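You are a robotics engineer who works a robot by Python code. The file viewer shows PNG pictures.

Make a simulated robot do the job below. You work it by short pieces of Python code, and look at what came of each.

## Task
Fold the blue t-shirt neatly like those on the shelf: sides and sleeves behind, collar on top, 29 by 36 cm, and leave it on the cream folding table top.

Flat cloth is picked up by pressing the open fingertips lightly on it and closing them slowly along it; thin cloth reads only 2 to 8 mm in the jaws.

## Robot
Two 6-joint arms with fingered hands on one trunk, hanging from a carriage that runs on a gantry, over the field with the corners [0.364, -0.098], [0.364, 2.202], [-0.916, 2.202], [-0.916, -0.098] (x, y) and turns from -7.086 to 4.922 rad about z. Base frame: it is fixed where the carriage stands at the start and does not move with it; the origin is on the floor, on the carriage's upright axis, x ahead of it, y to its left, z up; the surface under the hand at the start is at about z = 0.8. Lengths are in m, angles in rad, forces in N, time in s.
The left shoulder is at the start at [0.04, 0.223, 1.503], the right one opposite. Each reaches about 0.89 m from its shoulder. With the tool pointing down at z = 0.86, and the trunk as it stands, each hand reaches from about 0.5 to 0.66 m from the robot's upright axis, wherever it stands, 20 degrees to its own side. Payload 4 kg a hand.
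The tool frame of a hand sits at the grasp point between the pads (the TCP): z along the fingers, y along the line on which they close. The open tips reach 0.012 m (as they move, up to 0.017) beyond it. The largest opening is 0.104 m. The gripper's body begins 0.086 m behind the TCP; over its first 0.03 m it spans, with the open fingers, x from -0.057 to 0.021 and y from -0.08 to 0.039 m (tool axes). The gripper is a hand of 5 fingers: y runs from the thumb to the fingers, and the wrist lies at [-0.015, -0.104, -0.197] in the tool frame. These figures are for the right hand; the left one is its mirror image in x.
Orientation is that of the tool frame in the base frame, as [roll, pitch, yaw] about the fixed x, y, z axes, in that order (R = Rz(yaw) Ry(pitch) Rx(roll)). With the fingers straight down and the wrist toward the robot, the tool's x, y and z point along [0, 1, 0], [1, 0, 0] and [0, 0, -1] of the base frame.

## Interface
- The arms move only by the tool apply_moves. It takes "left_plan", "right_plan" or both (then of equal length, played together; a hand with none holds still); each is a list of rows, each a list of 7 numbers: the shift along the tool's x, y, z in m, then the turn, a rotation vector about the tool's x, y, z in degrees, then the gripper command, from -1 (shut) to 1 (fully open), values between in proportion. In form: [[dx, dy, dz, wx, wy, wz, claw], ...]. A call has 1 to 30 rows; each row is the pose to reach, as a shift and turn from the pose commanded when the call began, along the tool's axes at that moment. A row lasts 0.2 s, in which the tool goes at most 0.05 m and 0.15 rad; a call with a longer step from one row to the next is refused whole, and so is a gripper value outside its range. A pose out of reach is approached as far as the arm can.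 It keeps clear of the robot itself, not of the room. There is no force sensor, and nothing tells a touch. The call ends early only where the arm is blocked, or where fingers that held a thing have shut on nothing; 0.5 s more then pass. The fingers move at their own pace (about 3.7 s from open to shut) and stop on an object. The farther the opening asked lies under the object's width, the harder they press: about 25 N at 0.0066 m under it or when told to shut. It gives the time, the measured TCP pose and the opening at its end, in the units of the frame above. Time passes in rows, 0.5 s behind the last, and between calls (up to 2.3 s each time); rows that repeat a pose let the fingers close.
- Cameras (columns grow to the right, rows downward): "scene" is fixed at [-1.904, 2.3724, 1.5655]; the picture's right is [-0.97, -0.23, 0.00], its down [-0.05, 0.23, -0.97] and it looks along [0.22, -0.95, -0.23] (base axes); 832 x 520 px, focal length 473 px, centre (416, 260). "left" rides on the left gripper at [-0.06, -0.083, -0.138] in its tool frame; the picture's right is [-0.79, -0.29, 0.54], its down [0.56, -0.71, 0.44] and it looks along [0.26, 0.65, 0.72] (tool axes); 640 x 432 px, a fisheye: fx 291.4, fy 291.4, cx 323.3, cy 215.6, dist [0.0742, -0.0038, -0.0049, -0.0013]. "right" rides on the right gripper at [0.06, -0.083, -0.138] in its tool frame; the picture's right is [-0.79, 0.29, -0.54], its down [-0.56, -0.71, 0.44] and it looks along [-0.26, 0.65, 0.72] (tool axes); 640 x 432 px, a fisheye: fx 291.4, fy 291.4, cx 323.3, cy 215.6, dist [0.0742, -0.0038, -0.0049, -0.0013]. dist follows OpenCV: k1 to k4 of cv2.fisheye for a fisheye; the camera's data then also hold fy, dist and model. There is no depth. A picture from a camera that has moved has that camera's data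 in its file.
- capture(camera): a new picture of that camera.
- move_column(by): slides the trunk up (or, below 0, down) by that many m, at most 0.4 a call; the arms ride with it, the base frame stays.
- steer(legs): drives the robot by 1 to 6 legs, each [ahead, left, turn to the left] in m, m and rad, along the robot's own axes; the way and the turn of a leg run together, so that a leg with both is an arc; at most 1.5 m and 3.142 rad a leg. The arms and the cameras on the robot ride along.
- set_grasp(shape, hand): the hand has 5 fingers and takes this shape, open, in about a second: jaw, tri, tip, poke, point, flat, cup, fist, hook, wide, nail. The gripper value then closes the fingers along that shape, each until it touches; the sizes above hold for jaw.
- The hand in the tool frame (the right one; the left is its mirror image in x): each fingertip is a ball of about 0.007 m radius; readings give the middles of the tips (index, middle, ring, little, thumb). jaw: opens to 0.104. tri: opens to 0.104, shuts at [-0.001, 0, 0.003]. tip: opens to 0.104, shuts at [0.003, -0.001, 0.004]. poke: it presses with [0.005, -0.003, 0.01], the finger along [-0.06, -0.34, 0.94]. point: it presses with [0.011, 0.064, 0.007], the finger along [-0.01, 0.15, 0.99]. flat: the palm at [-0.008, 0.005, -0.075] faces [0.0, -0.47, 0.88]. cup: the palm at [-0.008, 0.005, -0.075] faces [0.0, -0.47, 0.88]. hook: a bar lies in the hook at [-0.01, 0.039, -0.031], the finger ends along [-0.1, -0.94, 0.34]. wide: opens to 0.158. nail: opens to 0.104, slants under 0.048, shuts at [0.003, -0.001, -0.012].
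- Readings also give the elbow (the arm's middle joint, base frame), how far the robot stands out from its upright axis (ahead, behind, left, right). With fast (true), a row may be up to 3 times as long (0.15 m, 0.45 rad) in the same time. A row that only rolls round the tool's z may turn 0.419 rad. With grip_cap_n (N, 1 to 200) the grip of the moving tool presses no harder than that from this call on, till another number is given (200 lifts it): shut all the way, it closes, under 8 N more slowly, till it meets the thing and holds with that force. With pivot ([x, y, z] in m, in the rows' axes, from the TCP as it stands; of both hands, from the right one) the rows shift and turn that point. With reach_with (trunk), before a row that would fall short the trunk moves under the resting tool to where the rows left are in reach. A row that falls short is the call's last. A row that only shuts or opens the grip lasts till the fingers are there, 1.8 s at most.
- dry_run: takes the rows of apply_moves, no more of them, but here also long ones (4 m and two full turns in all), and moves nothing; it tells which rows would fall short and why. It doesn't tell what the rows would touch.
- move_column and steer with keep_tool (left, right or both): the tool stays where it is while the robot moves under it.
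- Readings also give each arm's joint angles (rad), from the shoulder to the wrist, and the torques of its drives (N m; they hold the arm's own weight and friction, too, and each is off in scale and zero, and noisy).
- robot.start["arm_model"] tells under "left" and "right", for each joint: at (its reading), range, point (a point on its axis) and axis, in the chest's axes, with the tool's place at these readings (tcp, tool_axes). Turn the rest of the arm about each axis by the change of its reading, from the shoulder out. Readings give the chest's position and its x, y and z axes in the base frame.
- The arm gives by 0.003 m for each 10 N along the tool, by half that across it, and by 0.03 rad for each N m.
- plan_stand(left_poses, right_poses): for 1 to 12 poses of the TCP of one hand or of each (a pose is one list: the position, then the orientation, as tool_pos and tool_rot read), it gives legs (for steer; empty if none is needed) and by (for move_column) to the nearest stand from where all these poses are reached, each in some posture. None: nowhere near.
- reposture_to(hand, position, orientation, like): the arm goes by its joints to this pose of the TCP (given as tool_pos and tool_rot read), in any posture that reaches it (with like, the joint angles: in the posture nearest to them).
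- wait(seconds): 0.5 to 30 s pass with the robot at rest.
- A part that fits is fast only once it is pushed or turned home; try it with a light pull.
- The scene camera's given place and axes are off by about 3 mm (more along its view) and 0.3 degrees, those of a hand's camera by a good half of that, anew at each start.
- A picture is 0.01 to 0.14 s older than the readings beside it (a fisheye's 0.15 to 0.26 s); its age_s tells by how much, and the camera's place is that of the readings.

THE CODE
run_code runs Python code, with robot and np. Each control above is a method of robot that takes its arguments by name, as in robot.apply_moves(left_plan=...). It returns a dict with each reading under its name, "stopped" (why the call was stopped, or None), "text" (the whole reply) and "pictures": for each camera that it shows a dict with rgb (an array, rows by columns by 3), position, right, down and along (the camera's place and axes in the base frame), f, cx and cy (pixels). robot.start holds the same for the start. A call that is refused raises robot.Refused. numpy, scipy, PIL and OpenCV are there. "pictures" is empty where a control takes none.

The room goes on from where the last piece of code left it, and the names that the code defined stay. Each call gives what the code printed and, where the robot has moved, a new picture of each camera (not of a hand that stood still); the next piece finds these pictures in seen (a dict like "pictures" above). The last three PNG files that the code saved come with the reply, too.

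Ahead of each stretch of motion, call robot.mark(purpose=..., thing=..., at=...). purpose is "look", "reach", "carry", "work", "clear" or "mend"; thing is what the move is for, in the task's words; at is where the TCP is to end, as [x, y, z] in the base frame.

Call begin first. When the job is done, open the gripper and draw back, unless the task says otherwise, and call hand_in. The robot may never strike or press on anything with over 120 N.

Request:
begin()

```text
The code runs in /workdir/runs/start0.
clock: 0.0
left_tool_pos: [0.5974, 0.1765, 0.9815]
left_tool_rot: [3.142, -0.002, 1.569]
left_width: 0.1036
left_shape: jaw
left_fingertips: [[-0.0114, 0.0581, 0.0033], [0.0097, 0.0588, 0.0038], [0.0307, 0.0584, -0.0006], [0.0545, 0.0544, -0.0182], [-0.0006, -0.0587, 0.0024]]
left_joint angles: [0.339, -0.202, 0.0, 1.262, -0.237, -0.96, 0.073]
left_joint torques: [21.75, -3.84, -0.14, 8.41, -0.72, 0.71, 0.06]
left_elbow: [0.18, 0.154, 1.195]
right_tool_pos: [0.5381, -0.3403, 1.0372]
right_tool_rot: [3.141, 0.0, 1.573]
right_width: 0.1037
right_shape: jaw
right_fingertips: [[0.0112, 0.0581, 0.0028], [-0.0094, 0.0585, 0.0037], [-0.0308, 0.0595, 0.0004], [-0.0549, 0.0549, -0.0177], [-0.0006, -0.0588, 0.0021]]
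right_joint angles: [0.171, 0.208, 0.0, 1.684, 0.197, -1.206, 0.024]
right_joint torques: [12.45, 3.71, -0.33, 6.95, -0.79, 0.74, 0.05]
right_elbow: [0.127, -0.294, 1.176]
trunk travel left (down, up): [-0.676, 0.124]
robot x, y, heading: [-0.0004, 0.0011, 0.001]
stands out: [0.67, 0.09, 0.29, 0.4]
chest position: [-0.0, 0.0, 1.5027]
chest axes: [[1.0, 0.0, 0.0], [0.0, 1.0, 0.0], [0.0, 0.0, 1.0]]
at 0 s; pictures: scene, right, left
```

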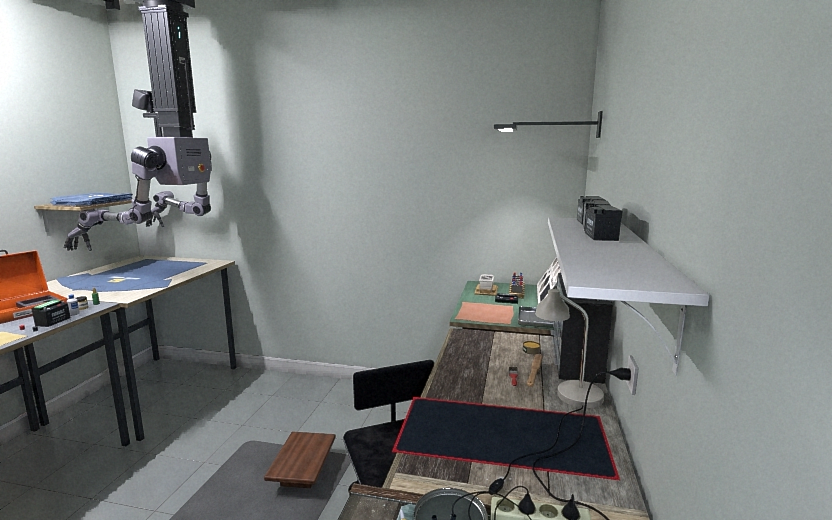

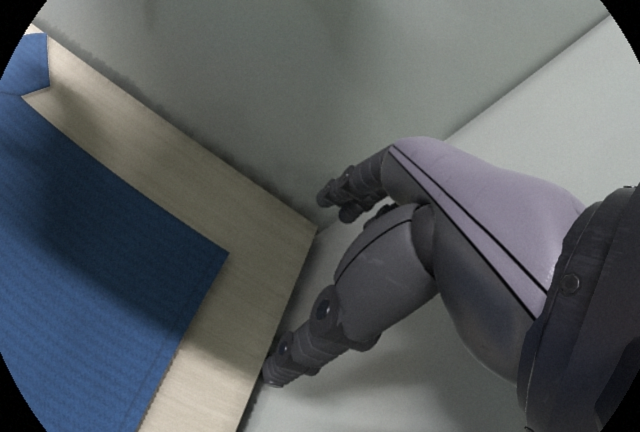

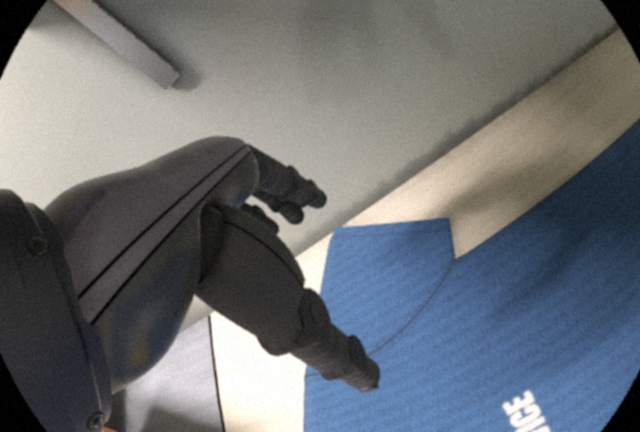

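```python
import numpy as np, cv2
from PIL import Image
s=robot.start
print(s.keys())
for k,v in s.items():
    if k not in('pictures','text'): print(k,v)
for c,p in s['pictures'].items():
    print(c,{k:v for k,v in p.items() if k!='rgb'})
im=Image.fromarray(s['pictures']['scene']['rgb'])
im.crop((0,170,260,350)).resize((1560,1080),Image.LANCZOS).save('a.png')
```

```text
dict_keys(['stopped', 'text', 'clock', 'left_tool_pos', 'left_tool_rot', 'left_width', 'left_shape', 'left_fingertips', 'left_joint angles', 'left_joint torques', 'left_elbow', 'right_tool_pos', 'right_tool_rot', 'right_width', 'right_shape', 'right_fingertips', 'right_joint angles', 'right_joint torques', 'right_elbow', 'trunk travel left (down, up)', 'robot x, y, heading', 'stands out', 'chest position', 'chest axes', 'pictures', 'arm_model'])
stopped None
clock 0.0
left_tool_pos [0.5974, 0.1765, 0.9815]
left_tool_rot [3.142, -0.002, 1.569]
left_width 0.1036
left_shape jaw
left_fingertips [[-0.0114, 0.0581, 0.0033], [0.0097, 0.0588, 0.0038], [0.0307, 0.0584, -0.0006], [0.0545, 0.0544, -0.0182], [-0.0006, -0.0587, 0.0024]]
left_joint angles [0.339, -0.202, 0.0, 1.262, -0.237, -0.96, 0.073]
left_joint torques [21.75, -3.84, -0.14, 8.41, -0.72, 0.71, 0.06]
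left_elbow [0.18, 0.154, 1.195]
right_tool_pos [0.5381, -0.3403, 1.0372]
right_tool_rot [3.141, 0.0, 1.573]
right_width 0.1037
right_shape jaw
right_fingertips [[0.0112, 0.0581, 0.0028], [-0.0094, 0.0585, 0.0037], [-0.0308, 0.0595, 0.0004], [-0.0549, 0.0549, -0.0177], [-0.0006, -0.0588, 0.0021]]
right_joint angles [0.171, 0.208, 0.0, 1.684, 0.197, -1.206, 0.024]
right_joint torques [12.45, 3.71, -0.33, 6.95, -0.79, 0.74, 0.05]
right_elbow [0.127, -0.294, 1.176]
trunk travel left (down, up) [-0.676, 0.124]
robot x, y, heading [-0.0004, 0.0011, 0.001]
stands out [0.67, 0.09, 0.29, 0.4]
chest position [-0.0, 0.0, 1.5027]
chest axes [[1.0, 0.0, 0.0], [0.0, 1.0, 0.0], [0.0, 0.0, 1.0]]
arm_model {'left': {'at': [0.33807, -0.20316, 0.0, 1.26152, -0.23806, -0.96028, 0.07295], 'range': [[-1.15192, 2.96706], [-0.40143, 2.56563], [0.0, 0.0], [0.03491, 2.51327], [-2.86234, 2.86234], [-2.00713, 2.00713], [-3.00197, 3.00197]], 'point': [[0.04, 0.1524, 0.0], [0.04, 0.223, 0.0], [0.0735, 0.2022, -0.0954], [0.1803, 0.1536, -0.3079], [0.2796, 0.1417, -0.3342], [0.4928, 0.1912, -0.324], [0.526, 0.1912, -0.3679]], 'axis': [[0.0, -1.0, 0.0], [0.9434, 0.0, 0.3316], [0.0, 0.0, 0.0], [-0.0669, -0.9794, 0.1904], [-0.9975, 0.0614, -0.0345], [-0.0598, -0.9971, -0.0464], [-0.6024, -0.001, 0.7982]], 'slides': [False, False, False, False, False, False, False], 'tcp': [0.5974, 0.1765, -0.5213], 'tool_axes': [[0.0016, 1.0, 0.0025], [1.0, -0.0016, 0.0007], [0.0007, 0.0025, -1.0]]}, 'right': {'at': [0.17122, 0.20735, 0.0, 1.68354, 0.19775, -1.20585, 0.02391], 'range': [[-1.15192, 2.96706], [-0.40143, 2.56563], [0.0, 0.0], [0.03491, 2.51327], [-2.86234, 2.86234], [-2.00713, 2.00713], [-3.00197, 3.00197]], 'point': [[0.04, -0.1523, 0.0], [0.04, -0.223, 0.0], [0.0572, -0.2442, -0.0995], [0.1272, -0.2938, -0.3267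], [0.2305, -0.2977, -0.3276], [0.4335, -0.3554, -0.2684], [0.4666, -0.3554, -0.3123]], 'axis': [[0.0, -1.0, 0.0], [-0.9854, 0.0, -0.1704], [0.0, 0.0, 0.0], [-0.0351, -0.9786, 0.2028], [0.9604, 0.0231, 0.2778], [0.0199, -0.9997, 0.0144], [0.6024, 0.0005, -0.7982]], 'slides': [False, False, False, False, False, False, False], 'tcp': [0.538, -0.3403, -0.4655], 'tool_axes': [[-0.0009, 1.0, 0.0], [1.0, 0.0009, 0.0008], [0.0008, 0.0, -1.0]]}}
scene {'position': array([-1.904 ,  2.3724,  1.5655]), 'right': array([-0.9743, -0.2254,  0.    ]), 'down': array([-0.0522,  0.2254, -0.9729]), 'along': array([ 0.2193, -0.9478, -0.2314]), 'f': 473.2, 'cx': 416.0, 'cy': 260.0, 'age_s': 0.046}
right {'position': array([ 0.4541, -0.2802,  1.1756]), 'right': array([ 0.2889, -0.7888,  0.5426]), 'down': array([-0.705 , -0.5587, -0.4369]), 'along': array([ 0.6477, -0.2563, -0.7175]), 'f': 291.4, 'cx': 323.3, 'cy': 215.6, 'fy': 291.4, 'dist': array([ 0.0742, -0.0038, -0.0049, -0.0013]), 'model': 'fisheye', 'age_s': 0.244}
left {'position': array([0.5136, 0.1161, 1.1205]), 'right': array([-0.2891, -0.7866, -0.5456]), 'down': array([-0.7046,  0.5606, -0.4348]), 'along': array([ 0.6479,  0.2588, -0.7164]), 'f': 291.4, 'cx': 323.3, 'cy': 215.6, 'fy': 291.4, 'dist': array([ 0.0742, -0.0038, -0.0049, -0.0013]), 'model': 'fisheye', 'age_s': 0.216}
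at 0 s; pictures: a.png
```

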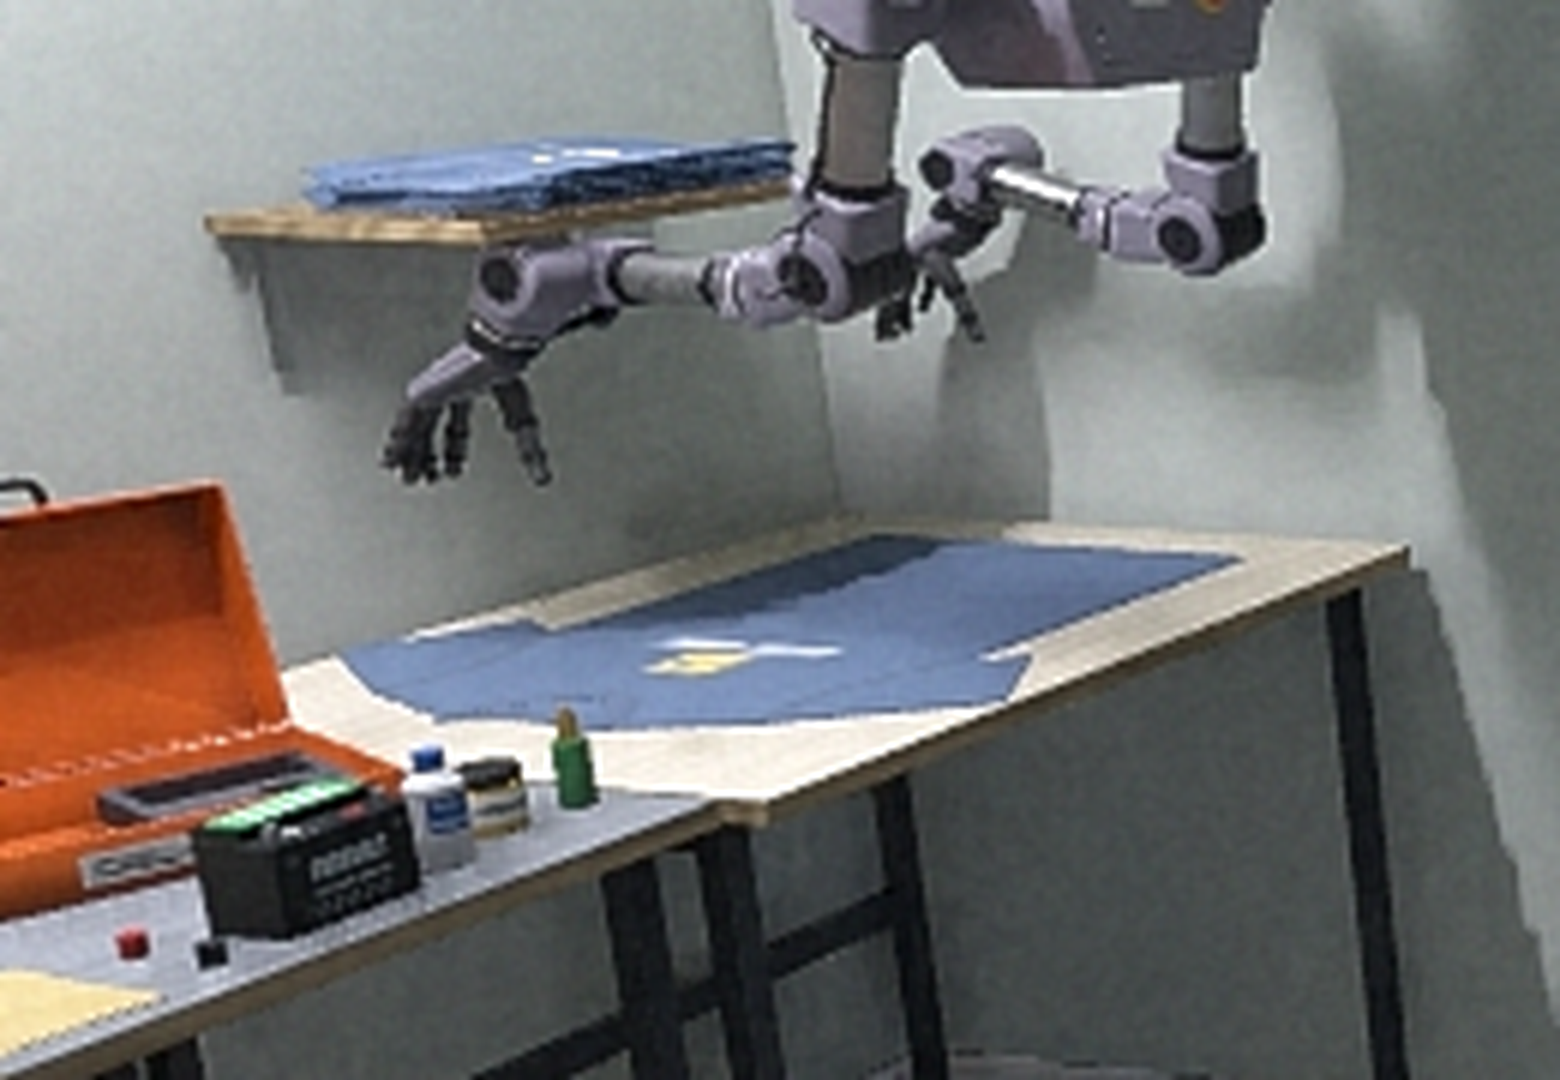

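```python
def proj(p,P):
    P=np.asarray(P,float); d=P-p['position']
    x=d@p['right']; y=d@p['down']; z=d@p['along']
    if p.get('model')=='fisheye':
        r=np.hypot(x,y); th=np.arctan2(r,z); k=p['dist']
        td=th*(1+k[0]*th**2+k[1]*th**4+k[2]*th**6+k[3]*th**8)
        sc=td/np.maximum(r,1e-9)
        u=p['cx']+p['f']*x*sc; v=p['cy']+p['fy']*y*sc
        u=np.where(th>1.35,-1000,u)
    else:
        u=p['cx']+p['f']*x/z; v=p['cy']+p['f']*y/z
        u=np.where(z<=0,-1000,u)
    return np.stack([u,v],-1)
def ray(p,u,v):
    if p.get('model')=='fisheye':
        a=(u-p['cx'])/p['f']; b=(v-p['cy'])/p['fy']; td=np.hypot(a,b); k=p['dist']; th=td
        for _ in range(30): th=td/(1+k[0]*th**2+k[1]*th**4+k[2]*th**6+k[3]*th**8)
        d=np.sin(th)*(a*p['right']+b*p['down'])/max(td,1e-9)+np.cos(th)*p['along']
    else:
        d=(u-p['cx'])/p['f']*p['right']+(v-p['cy'])/p['f']*p['down']+p['along']
    return d/np.linalg.norm(d)
def hit(p,u,v,z=0.8):
    d=ray(p,u,v); return p['position']+d*(z-p['position'][2])/d[2]
def ortho(p,z=0.8,x0=0.15,x1=1.15,y0=-0.7,y1=0.7,res=0.001,grid=True):
    # picture: up=+x, left=+y
    xs=np.arange(x1,x0,-res); ys=np.arange(y1,y0,-res)
    X,Y=np.meshgrid(xs,ys,indexing='ij')
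    uv=proj(p,np.stack([X,Y,np.full_like(X,z)],-1)).astype(np.float32)
    o=cv2.remap(p['rgb'],uv[...,0],uv[...,1],cv2.INTER_CUBIC)
    o=np.ascontiguousarray(o)
    if grid:
        ov=o.copy()
        for x in np.arange(np.ceil(x0*10)/10,x1,0.1):
            r=int(round((x1-x)/res)); cv2.line(ov,(0,r),(o.shape[1],r),(255,255,0),1); cv2.putText(o,'%.1f'%x,(2,r-2),0,0.5,(255,0,0),1)
        for y in np.arange(np.ceil(y0*10)/10,y1,0.1):
            c=int(round((y1-y)/res)); cv2.line(ov,(c,0),(c,o.shape[0]),(255,255,0),1); cv2.putText(o,'%.1f'%y,(c+2,14),0,0.5,(255,0,0),1)
        o=cv2.addWeighted(o,0.7,ov,0.3,0)
    return o
P0=s['pictures']
for c in P0: Image.fromarray(ortho(P0[c])).save(f'o_{c}.png')
```

```text
at 0 s; pictures: o_scene.png, o_right.png, o_left.png
```

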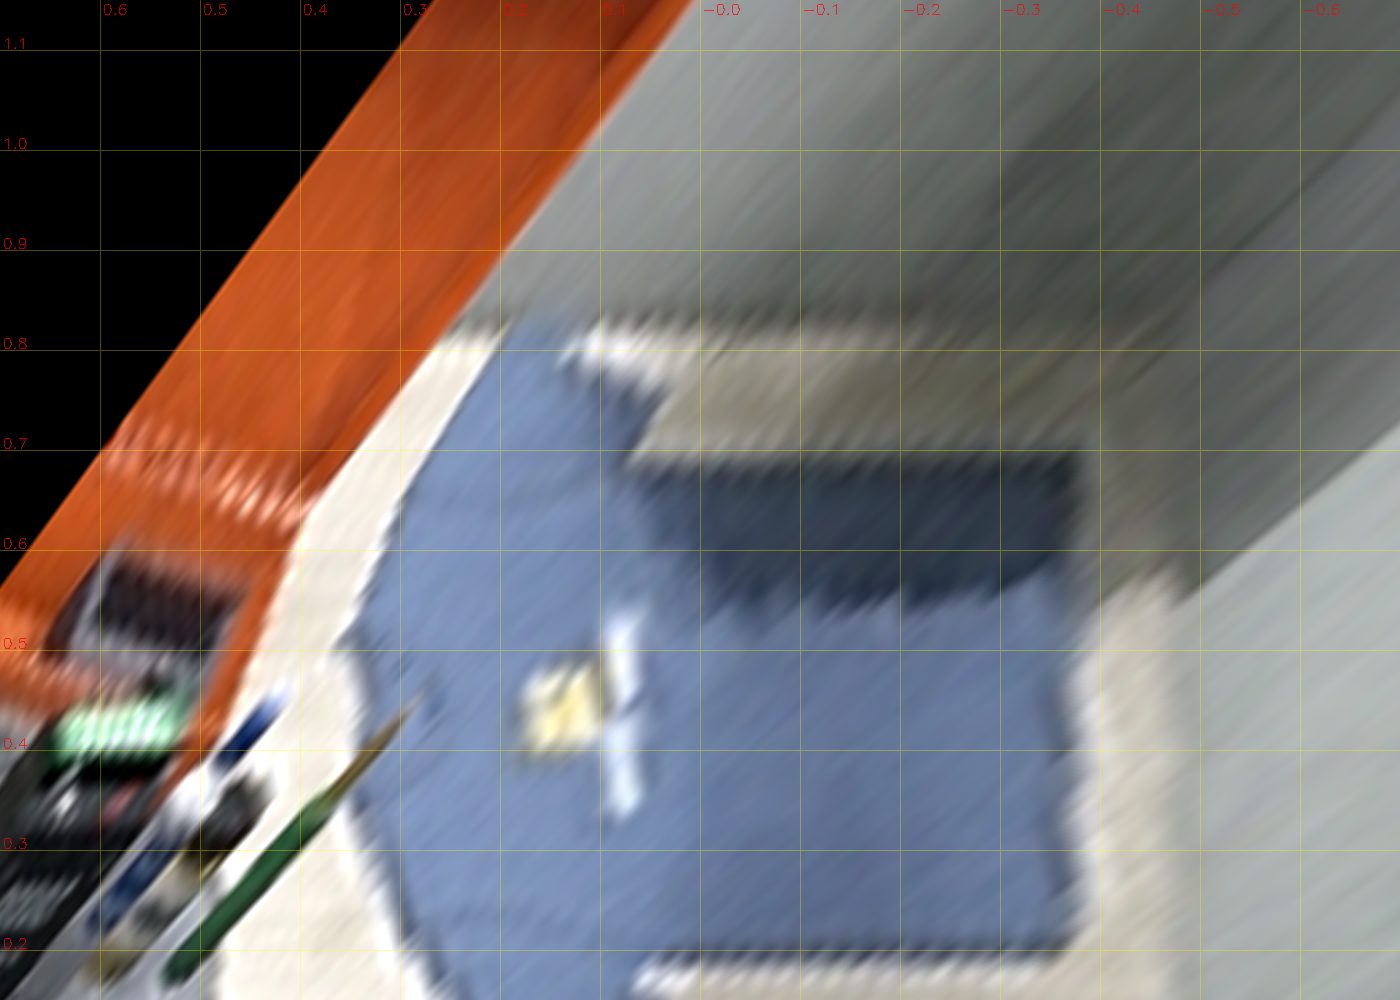

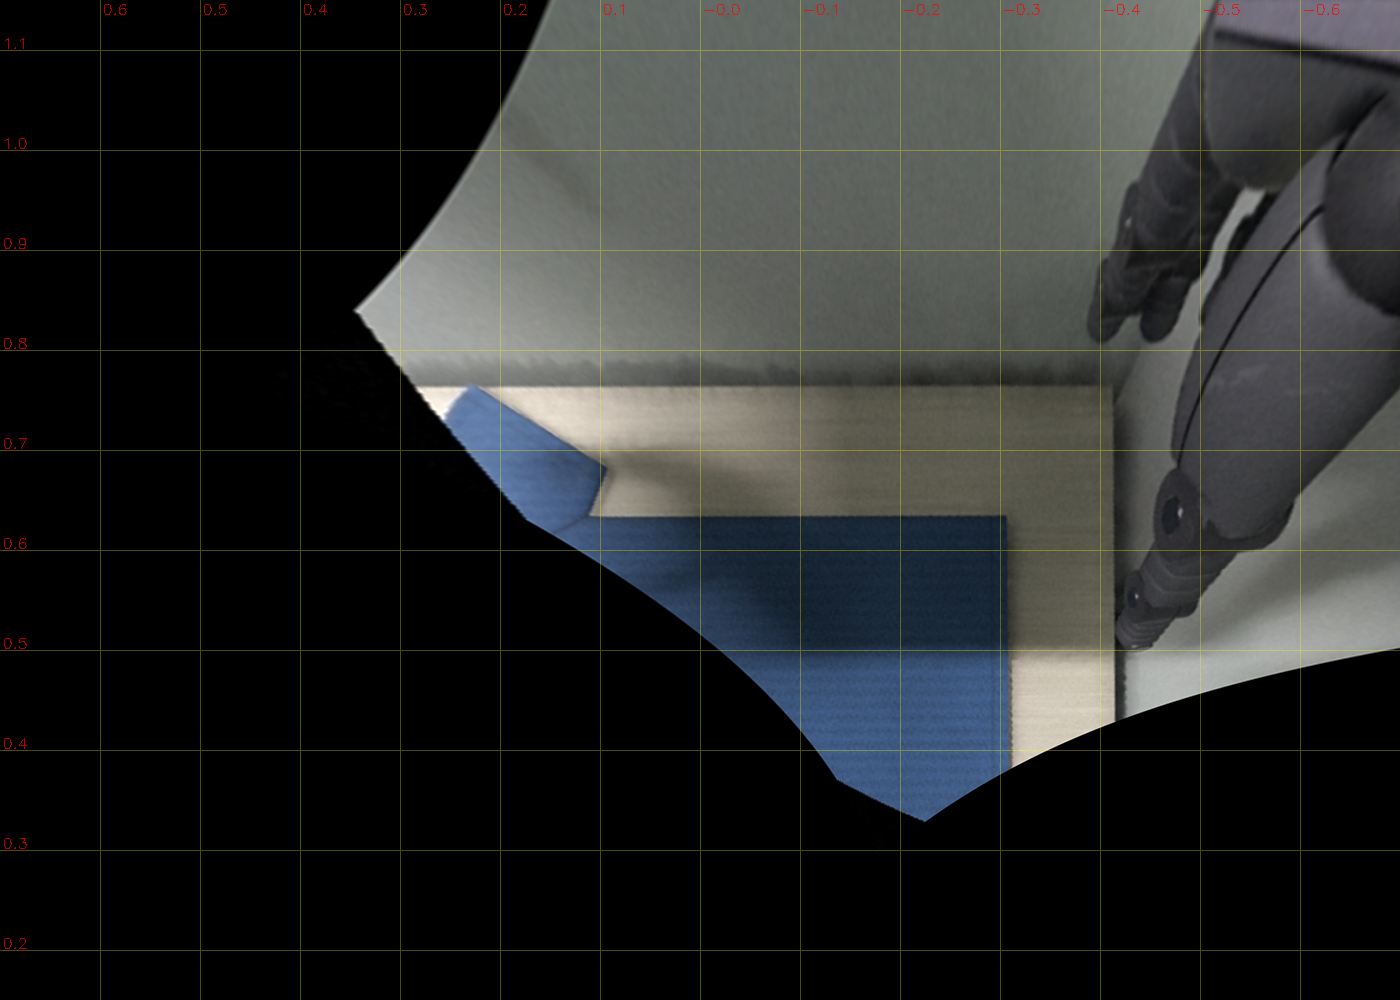

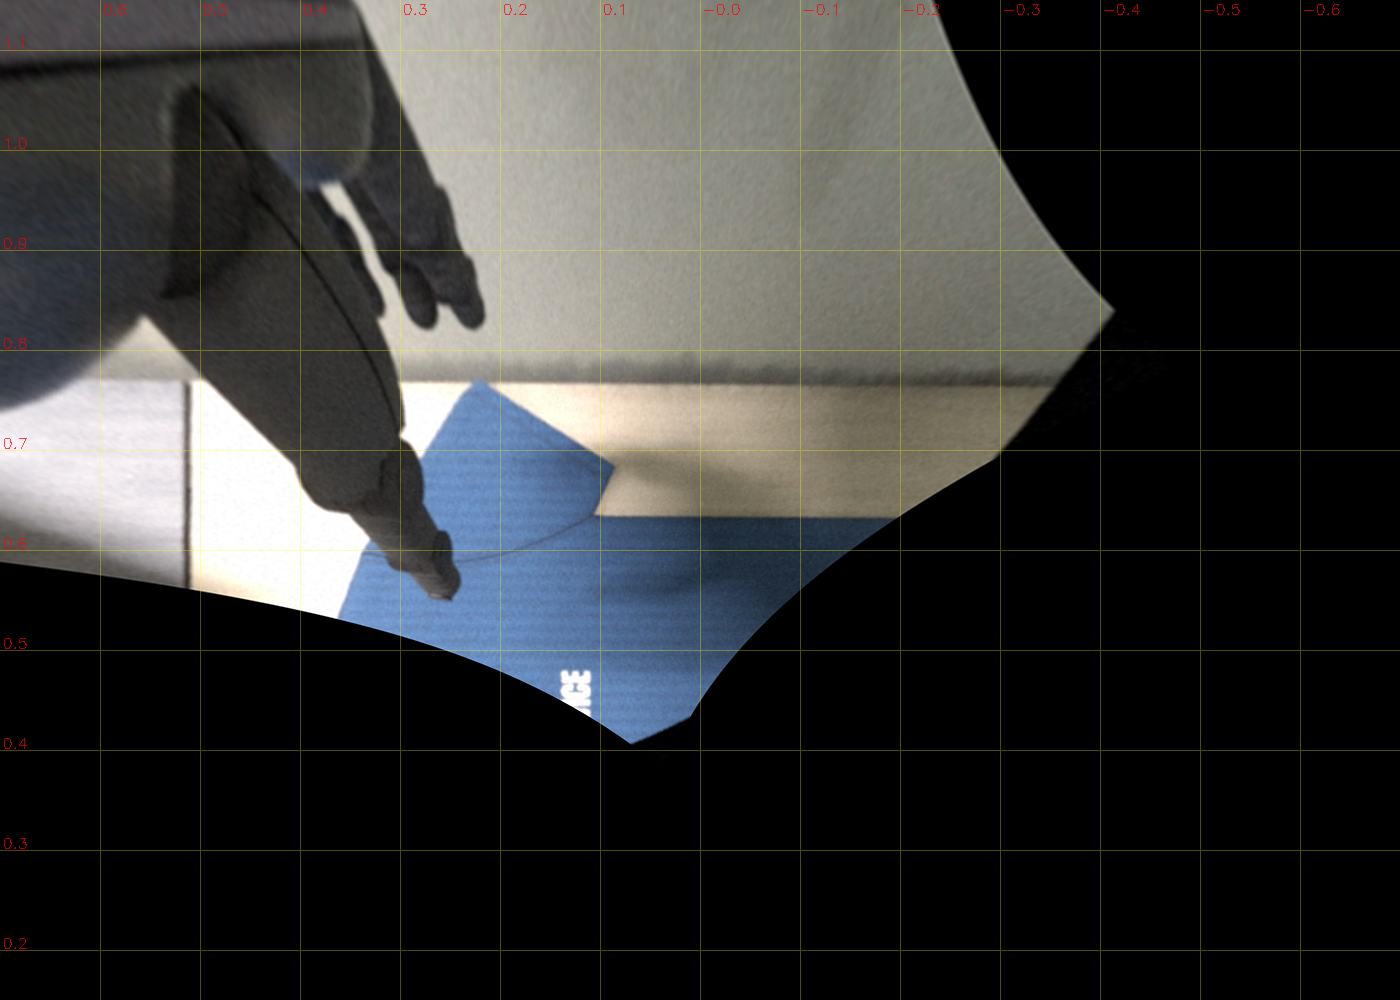

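```python
def cap(c):
    r=robot.capture(camera=c); return r['pictures'][c]
def avg(c,n=8):
    ps=[cap(c) for _ in range(n)]
    p=dict(ps[-1]); p['rgb']=np.clip(np.mean([q['rgb'].astype(float) for q in ps],0)+0.5,0,255).astype(np.uint8); return p
A={c:avg(c,10 if c=='scene' else 4) for c in ['scene','left','right']}
im=Image.fromarray(A['scene']['rgb'])
im.crop((40,245,180,305)).resize((1680,720),Image.BICUBIC).save('a.png')
im.crop((25,180,145,240)).resize((1680,840),Image.BICUBIC).save('b.png')
Image.fromarray(A['left']['rgb']).resize((1600,1080),Image.BICUBIC).save('c.png')
print(robot.start['clock'])
```

```text
0.0
at 0 s; pictures: a.png, b.png, c.png
```

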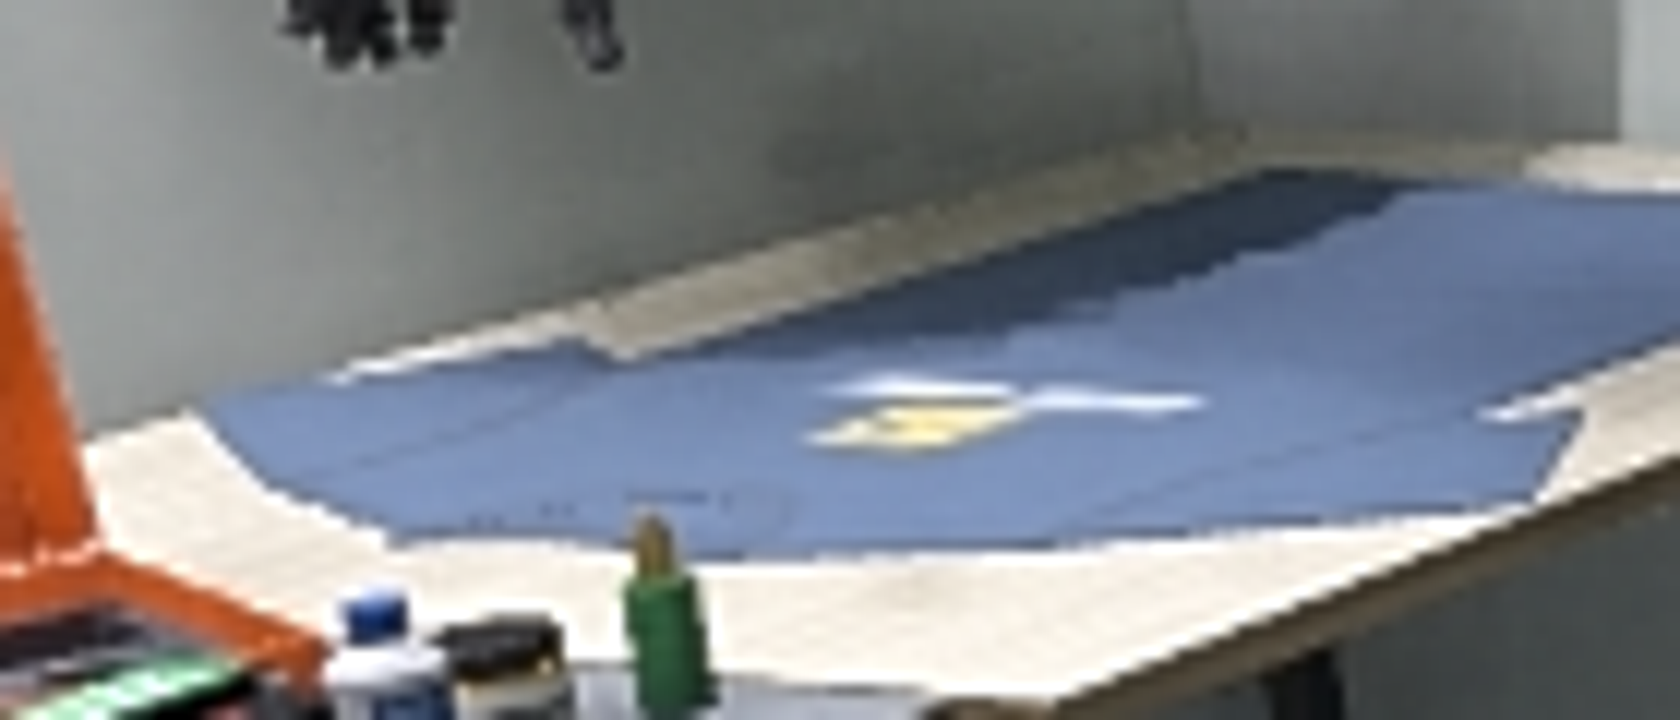

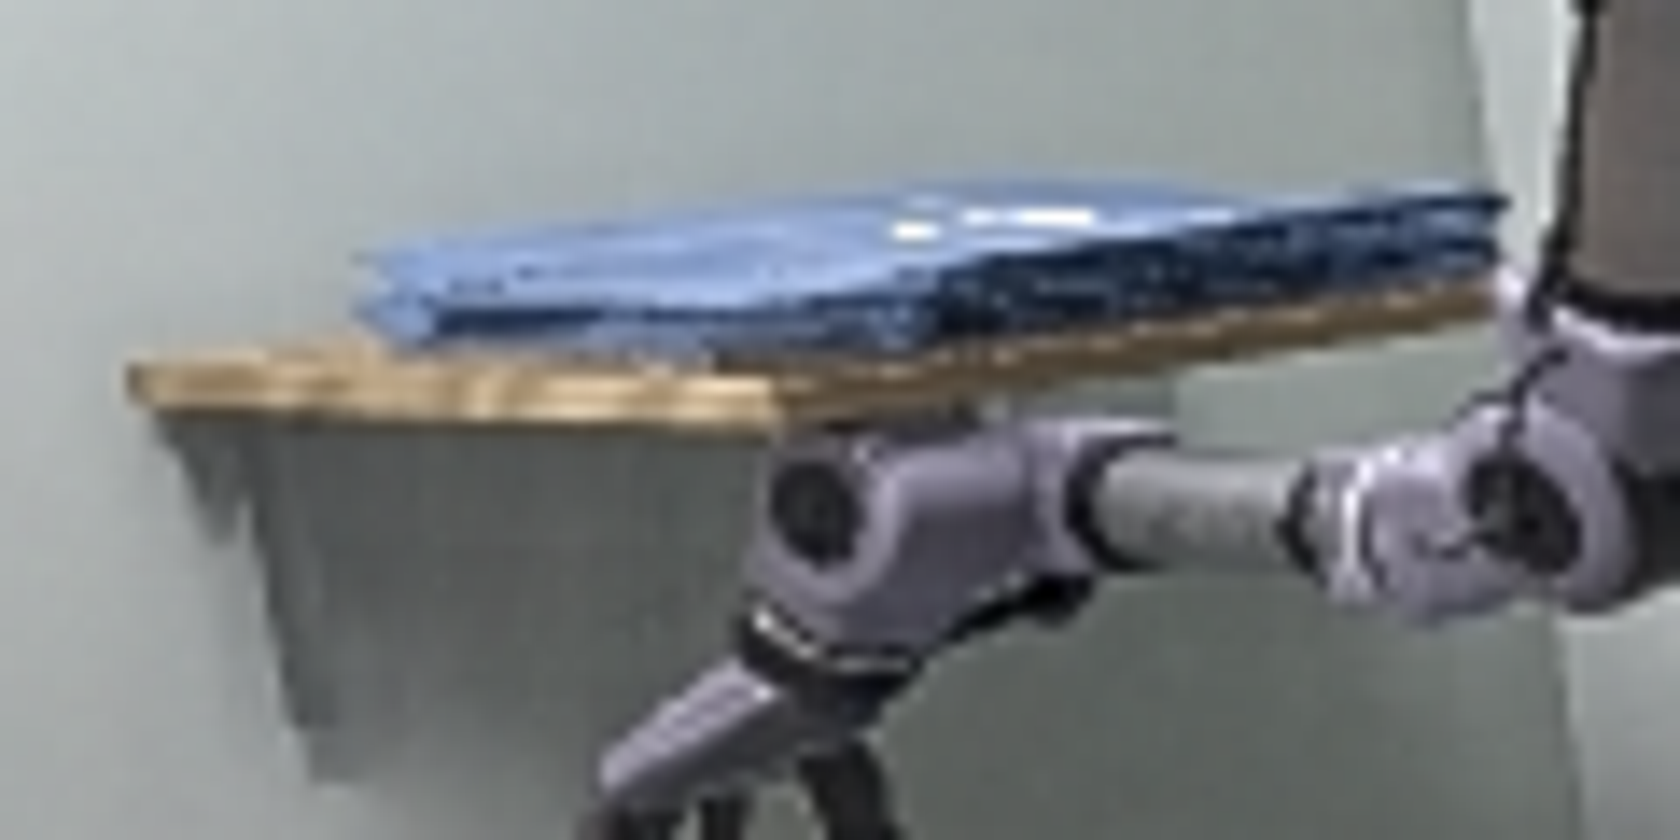

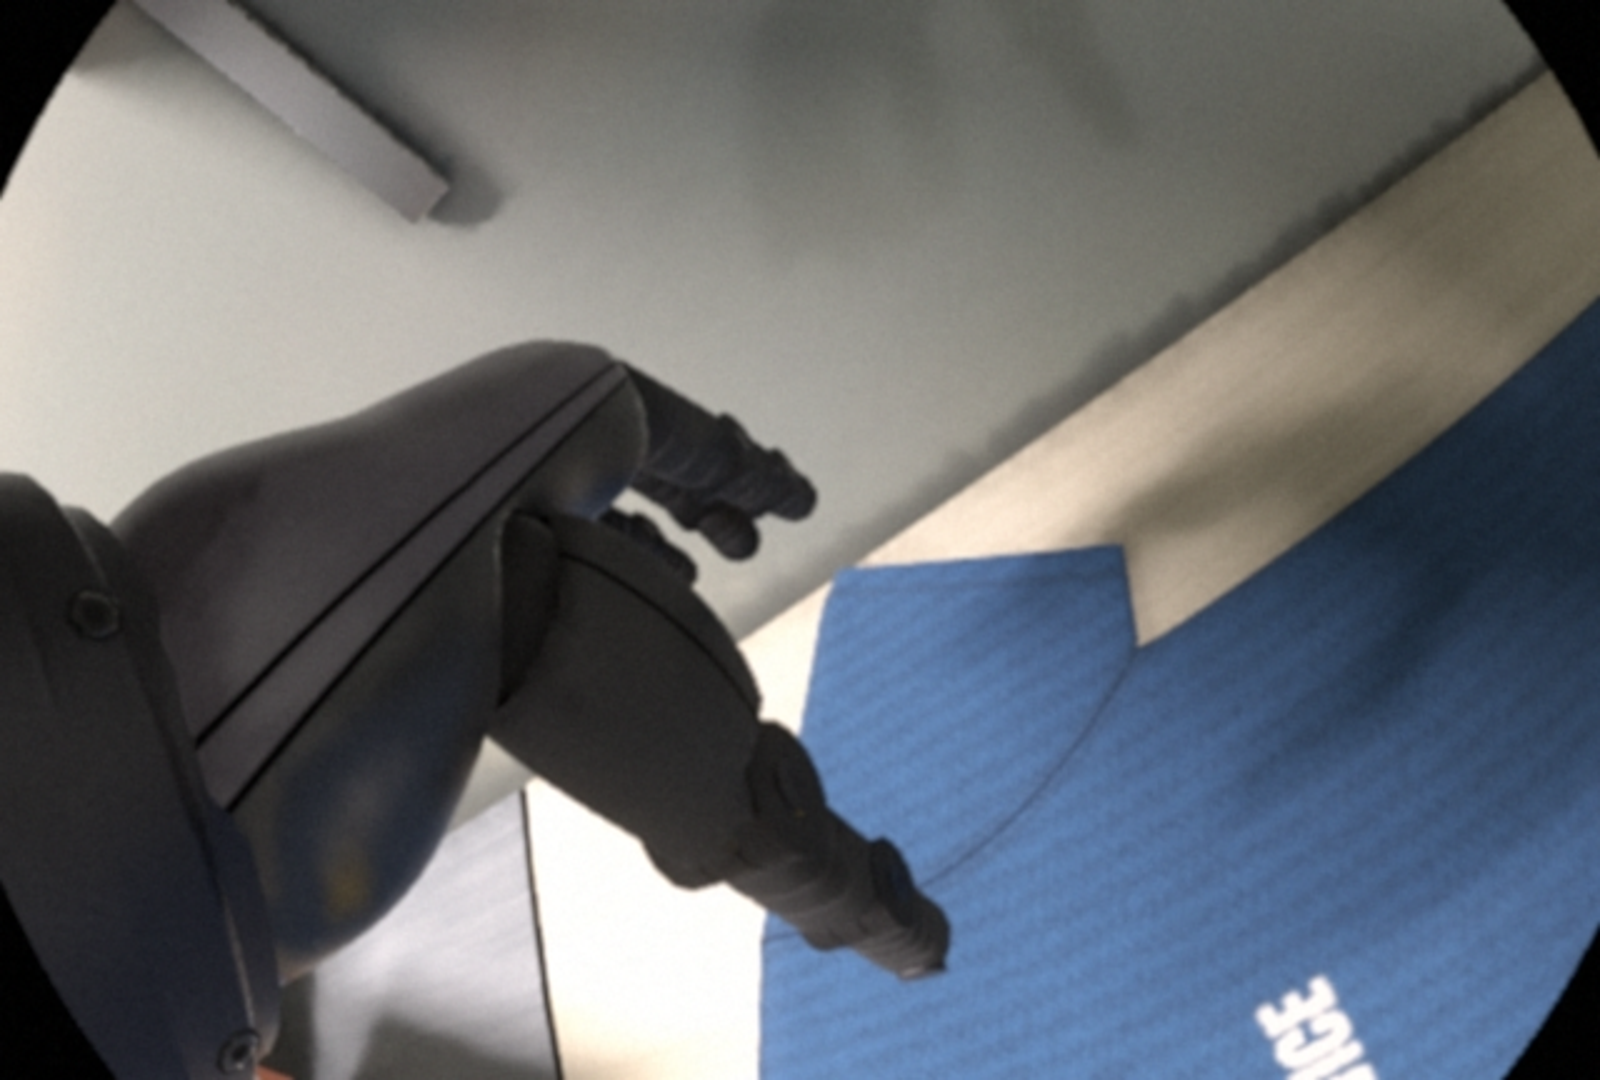

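```python
Image.fromarray(A['right']['rgb']).resize((1600,1080),Image.BICUBIC).save('c.png')
im=Image.fromarray(A['scene']['rgb'])
im.crop((100,240,250,320)).resize((1500,800),Image.BICUBIC).save('a.png')
Image.fromarray(A['right']['rgb']).crop((0,10,120,130)).resize((960,960),Image.BICUBIC).save('b.png')
```

```text
at 0 s; pictures: c.png, a.png, b.png
```

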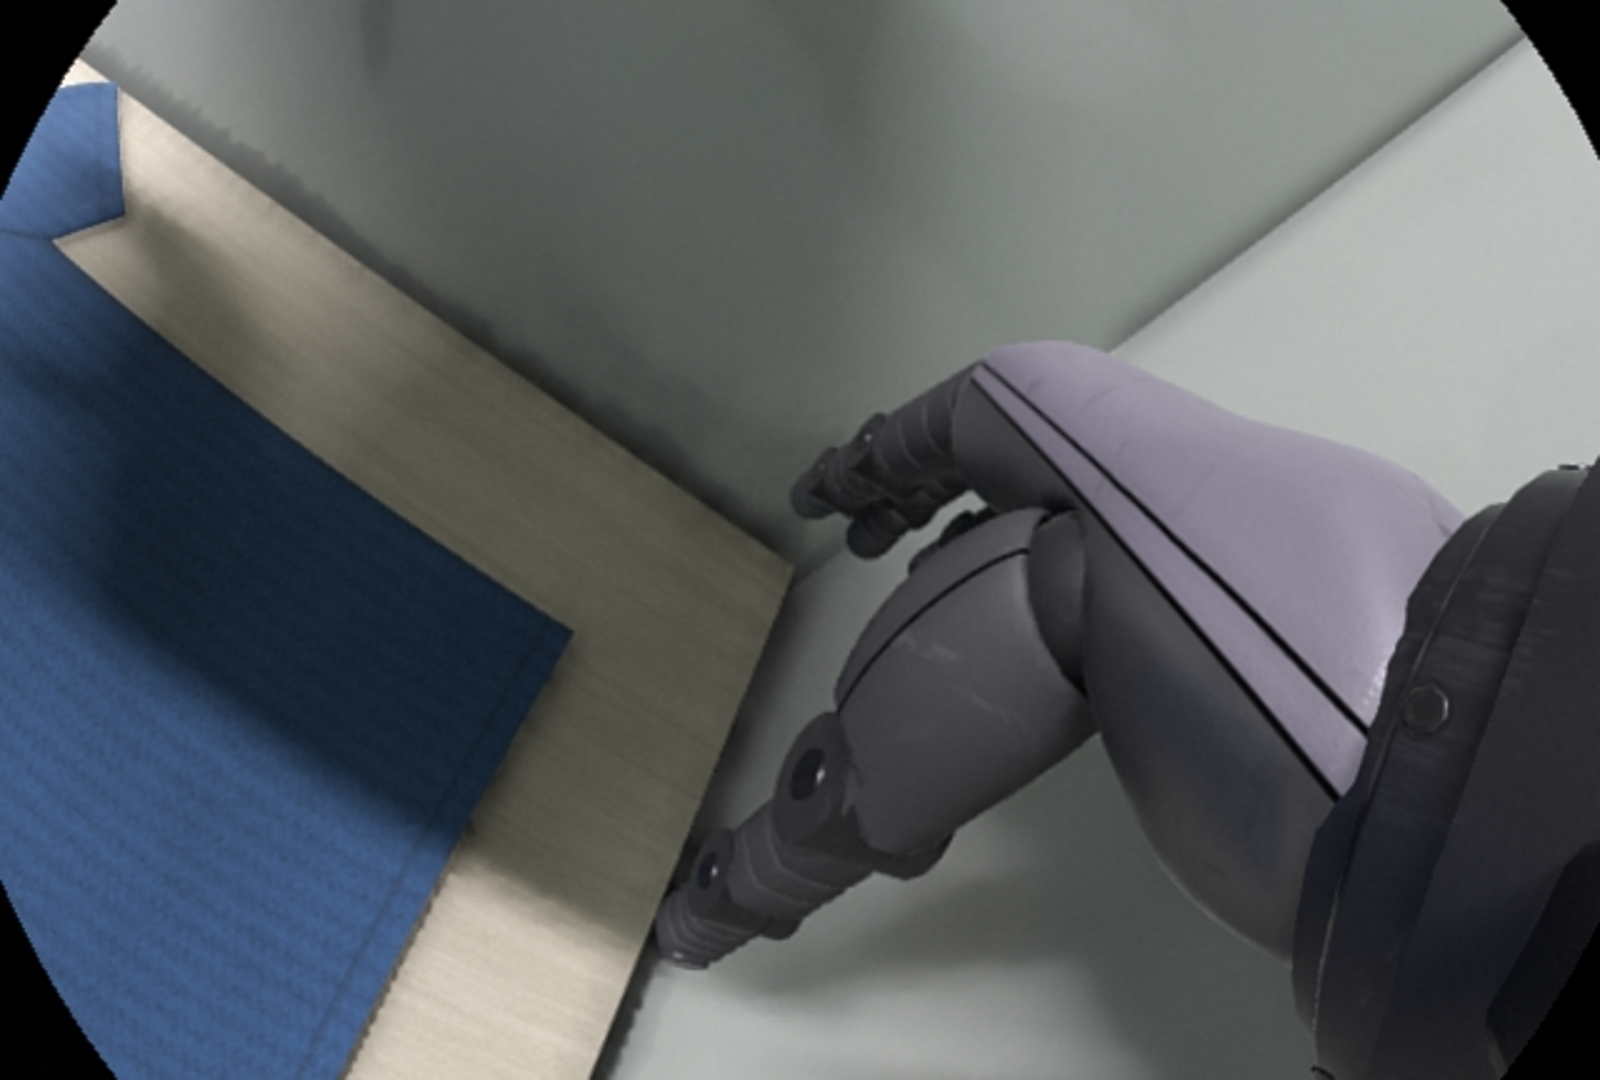

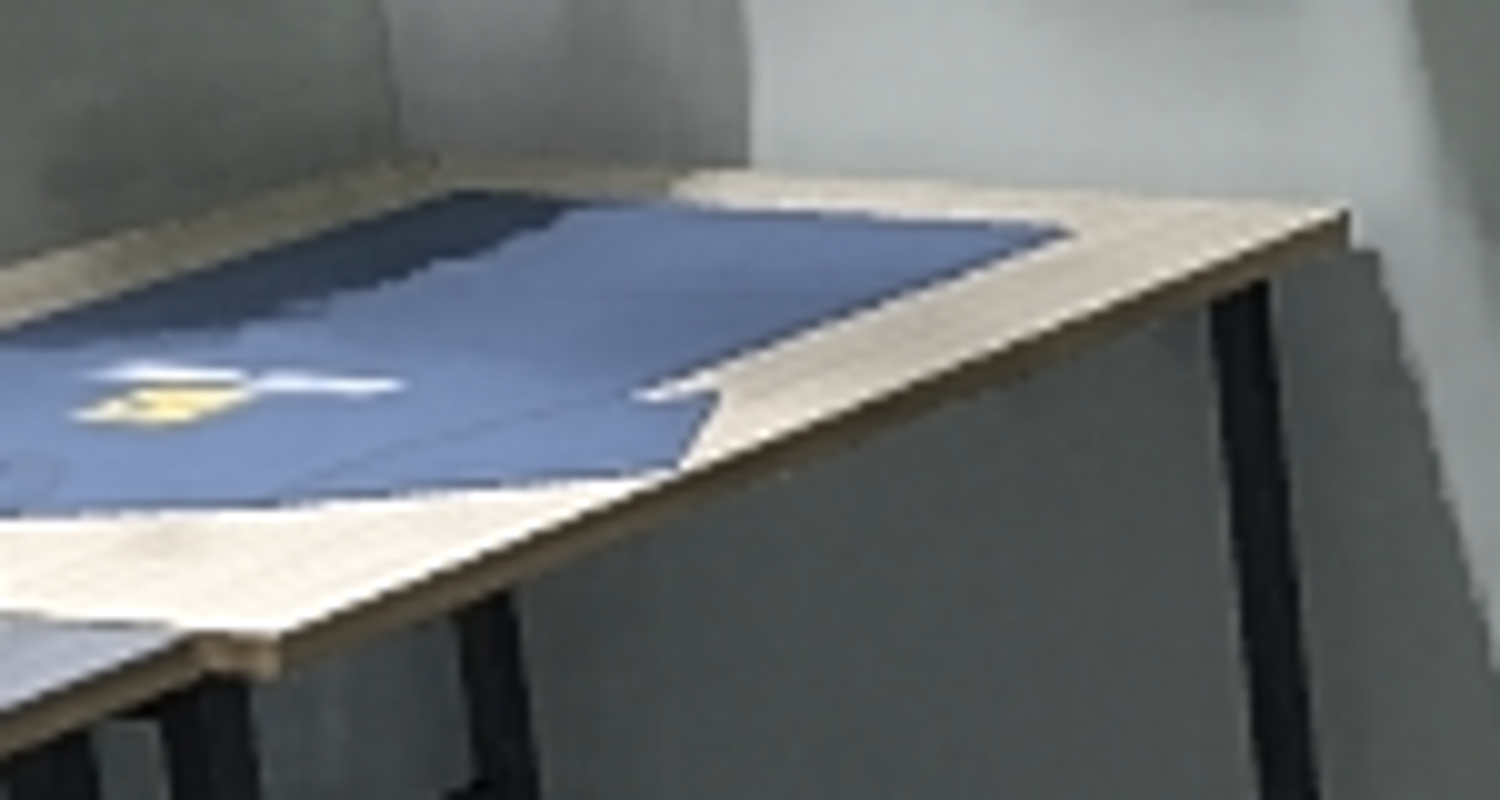

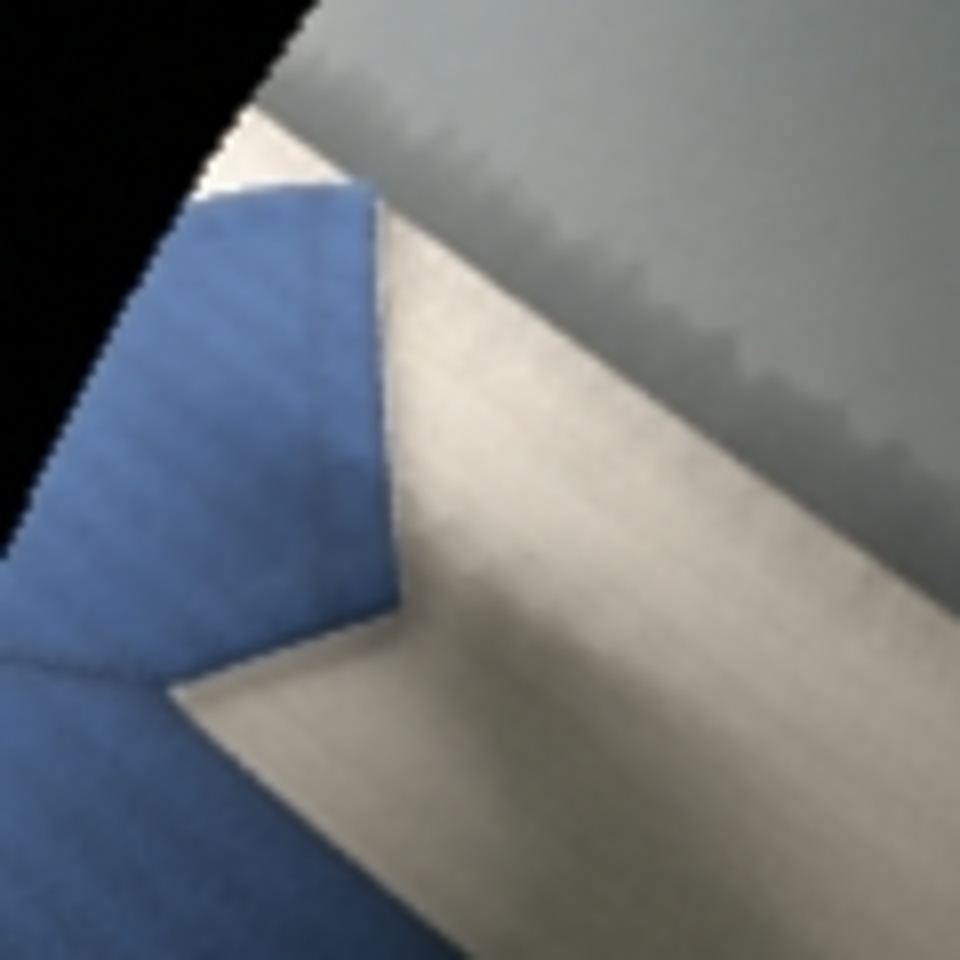

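```python
def up(x,y,k,ox=0,oy=0): return ((x+0.5)/k-0.5+ox,(y+0.5)/k-0.5+oy)
def tri(obs):
    M=np.zeros((3,3)); b=np.zeros(3)
    for p,(u,v) in obs:
        d=ray(p,u,v); Q=np.eye(3)-np.outer(d,d); M+=Q; b+=Q@p['position']
    X=np.linalg.solve(M,b)
    return X,[np.round(np.linalg.norm(np.cross(X-p['position'],ray(p,*uv))),4) for p,uv in obs]
L,Rr,S=A['left'],A['right'],A['scene']
pts={}
for n,l,r in [('slv_lo',(1122,546),(400,605)),('armpit',(1139,648),(166,688)),('tip',(838,569),(376,184))]:
    X,e=tri([(L,up(*l,2.5)),(Rr,up(*r,8,0,10))]); pts[n]=X; print(n,X.round(4),e)
zc=0.806
pts['hem_far']=hit(Rr,*up(574,632,2.5),zc); pts['tab_corner']=hit(Rr,*up(796,568,2.5),0.8)
print(pts)
from scipy.optimize import least_squares
from scipy.spatial.transform import Rotation as Rot
sobs={'slv_lo':up(585,340,12,40,245),'armpit':up(628,360,12,40,245),'hem_far':up(1270,170,12,40,245),'tab_corner':up(1235,135,12,40,245)}
for k,v in sobs.items(): print(k,np.round(v,1),proj(S,pts[k]).round(1))
```

```text
slv_lo [0.6787 0.0866 0.8074] [np.float64(0.0003), np.float64(0.0003)]
armpit [0.633  0.1066 0.8049] [np.float64(0.0002), np.float64(0.0002)]
tip [0.7633 0.2194 0.8071] [np.float64(0.002), np.float64(0.002)]
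{'slv_lo': array([0.67873222, 0.08657838, 0.80741173]), 'armpit': array([0.63301884, 0.10663129, 0.8048816 ]), 'tip': array([0.76331716, 0.21943277, 0.80707701]), 'hem_far': array([ 0.63181397, -0.30599029,  0.806     ]), 'tab_corner': array([ 0.76461463, -0.41339878,  0.8       ])}
slv_lo [ 88.3 272.9] [ 90.4 274.2]
armpit [ 91.9 274.5] [ 93.8 275.9]
hem_far [145.4 258.7] [145.9 260.4]
tab_corner [142.5 255.8] [141.7 256.9]
at 0 s; pictures: none, as the robot has not moved
```

```python
def rotcam(p,w):
    q=dict(p); R=Rot.from_rotvec(w).as_matrix()
    for k in('right','down','along'): q[k]=R@p[k]
    return q
def res(w): return np.concatenate([(proj(rotcam(S,w),pts[k])-np.array(v))*(1 if k!='tab_corner' else 0.3) for k,v in sobs.items()]+[w*100])
wS=least_squares(res,np.zeros(3)).x; print(np.degrees(wS),res(wS).round(2))
Sc=rotcam(S,wS)
for n,uv,z in [('hem_near',up(1078,233,10,100,240),zc),('armpit_near',up(630,398,10,100,240),zc),('slv_lo_near',up(722,390,10,100,240),zc),('tip_near',up(682,468,10,100,240),zc),('tab_near_R',up(1348,210,10,100,240),.8),('tab_near_L',up(280,640,10,100,240),.8),('neck_far',up(390,545,12,40,245),zc),('neck_near',up(730,560,12,40,245),zc),('sh_far',up(270,488,12,40,245),zc),('sh_near',up(1050,540,12,40,245),zc)]:
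    print(n,hit(Sc,*uv,z).round(3))
def hitx(p,u,v,x):
    d=ray(p,u,v); return p['position']+d*(x-p['position'][0])/d[0]
def hity(p,u,v,y):
    d=ray(p,u,v); return p['position']+d*(y-p['position'][1])/d[1]
br=tri([(L,up(425,215,2.5)),(Sc,up(320,780,14,25,180))]); print('bracket',br)
for xw in (0.775,0.79):
    a=hitx(Sc,*up(128,365,14,25,180),xw); b=hitx(Sc,*up(135,410,14,25,180),xw); print('shelf back left top/bot',a,b)
    print(' front left',hity(Sc,*up(780,378,14,25,180),a[1]),hity(Sc,*up(780,425,14,25,180),a[1]))
Image.fromarray(ortho(Sc,z=0.805,x0=-0.15,x1=0.9)).save('a.png')
```

```text
[ 0.07258889  0.15605943 -0.09505366] [ 0.59 -0.12  0.38 -0.1  -0.86  0.31 -0.62 -0.1   0.13  0.27 -0.17]
hem_near [ 0.141 -0.31   0.806]
armpit_near [0.137 0.105 0.806]
slv_lo_near [0.097 0.078 0.806]
tip_near [0.005 0.22  0.806]
tab_near_R [ 0.02  -0.432  0.8  ]
tab_near_L [-0.     0.505  0.8  ]
neck_far [0.458 0.398 0.806]
neck_near [0.29  0.381 0.806]
sh_far [0.594 0.337 0.806]
sh_near [0.176 0.323 0.806]
bracket (array([0.78206148, 0.21882065, 1.07167978]), [np.float64(0.0112), np.float64(0.0112)])
shelf back left top/bot [0.775      0.27041123 1.23864837] [0.775      0.27095581 1.2206707 ]
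 front left [0.45626998 0.27041123 1.24298411] [0.45994003 0.27041123 1.22451037]
shelf back left top/bot [0.79       0.25864198 1.2368183 ] [0.79       0.2591896  1.21873997]
 front left [0.46948538 0.25864198 1.24117831] [0.47317598 0.25864198 1.22260114]
at 0 s; pictures: a.png
```

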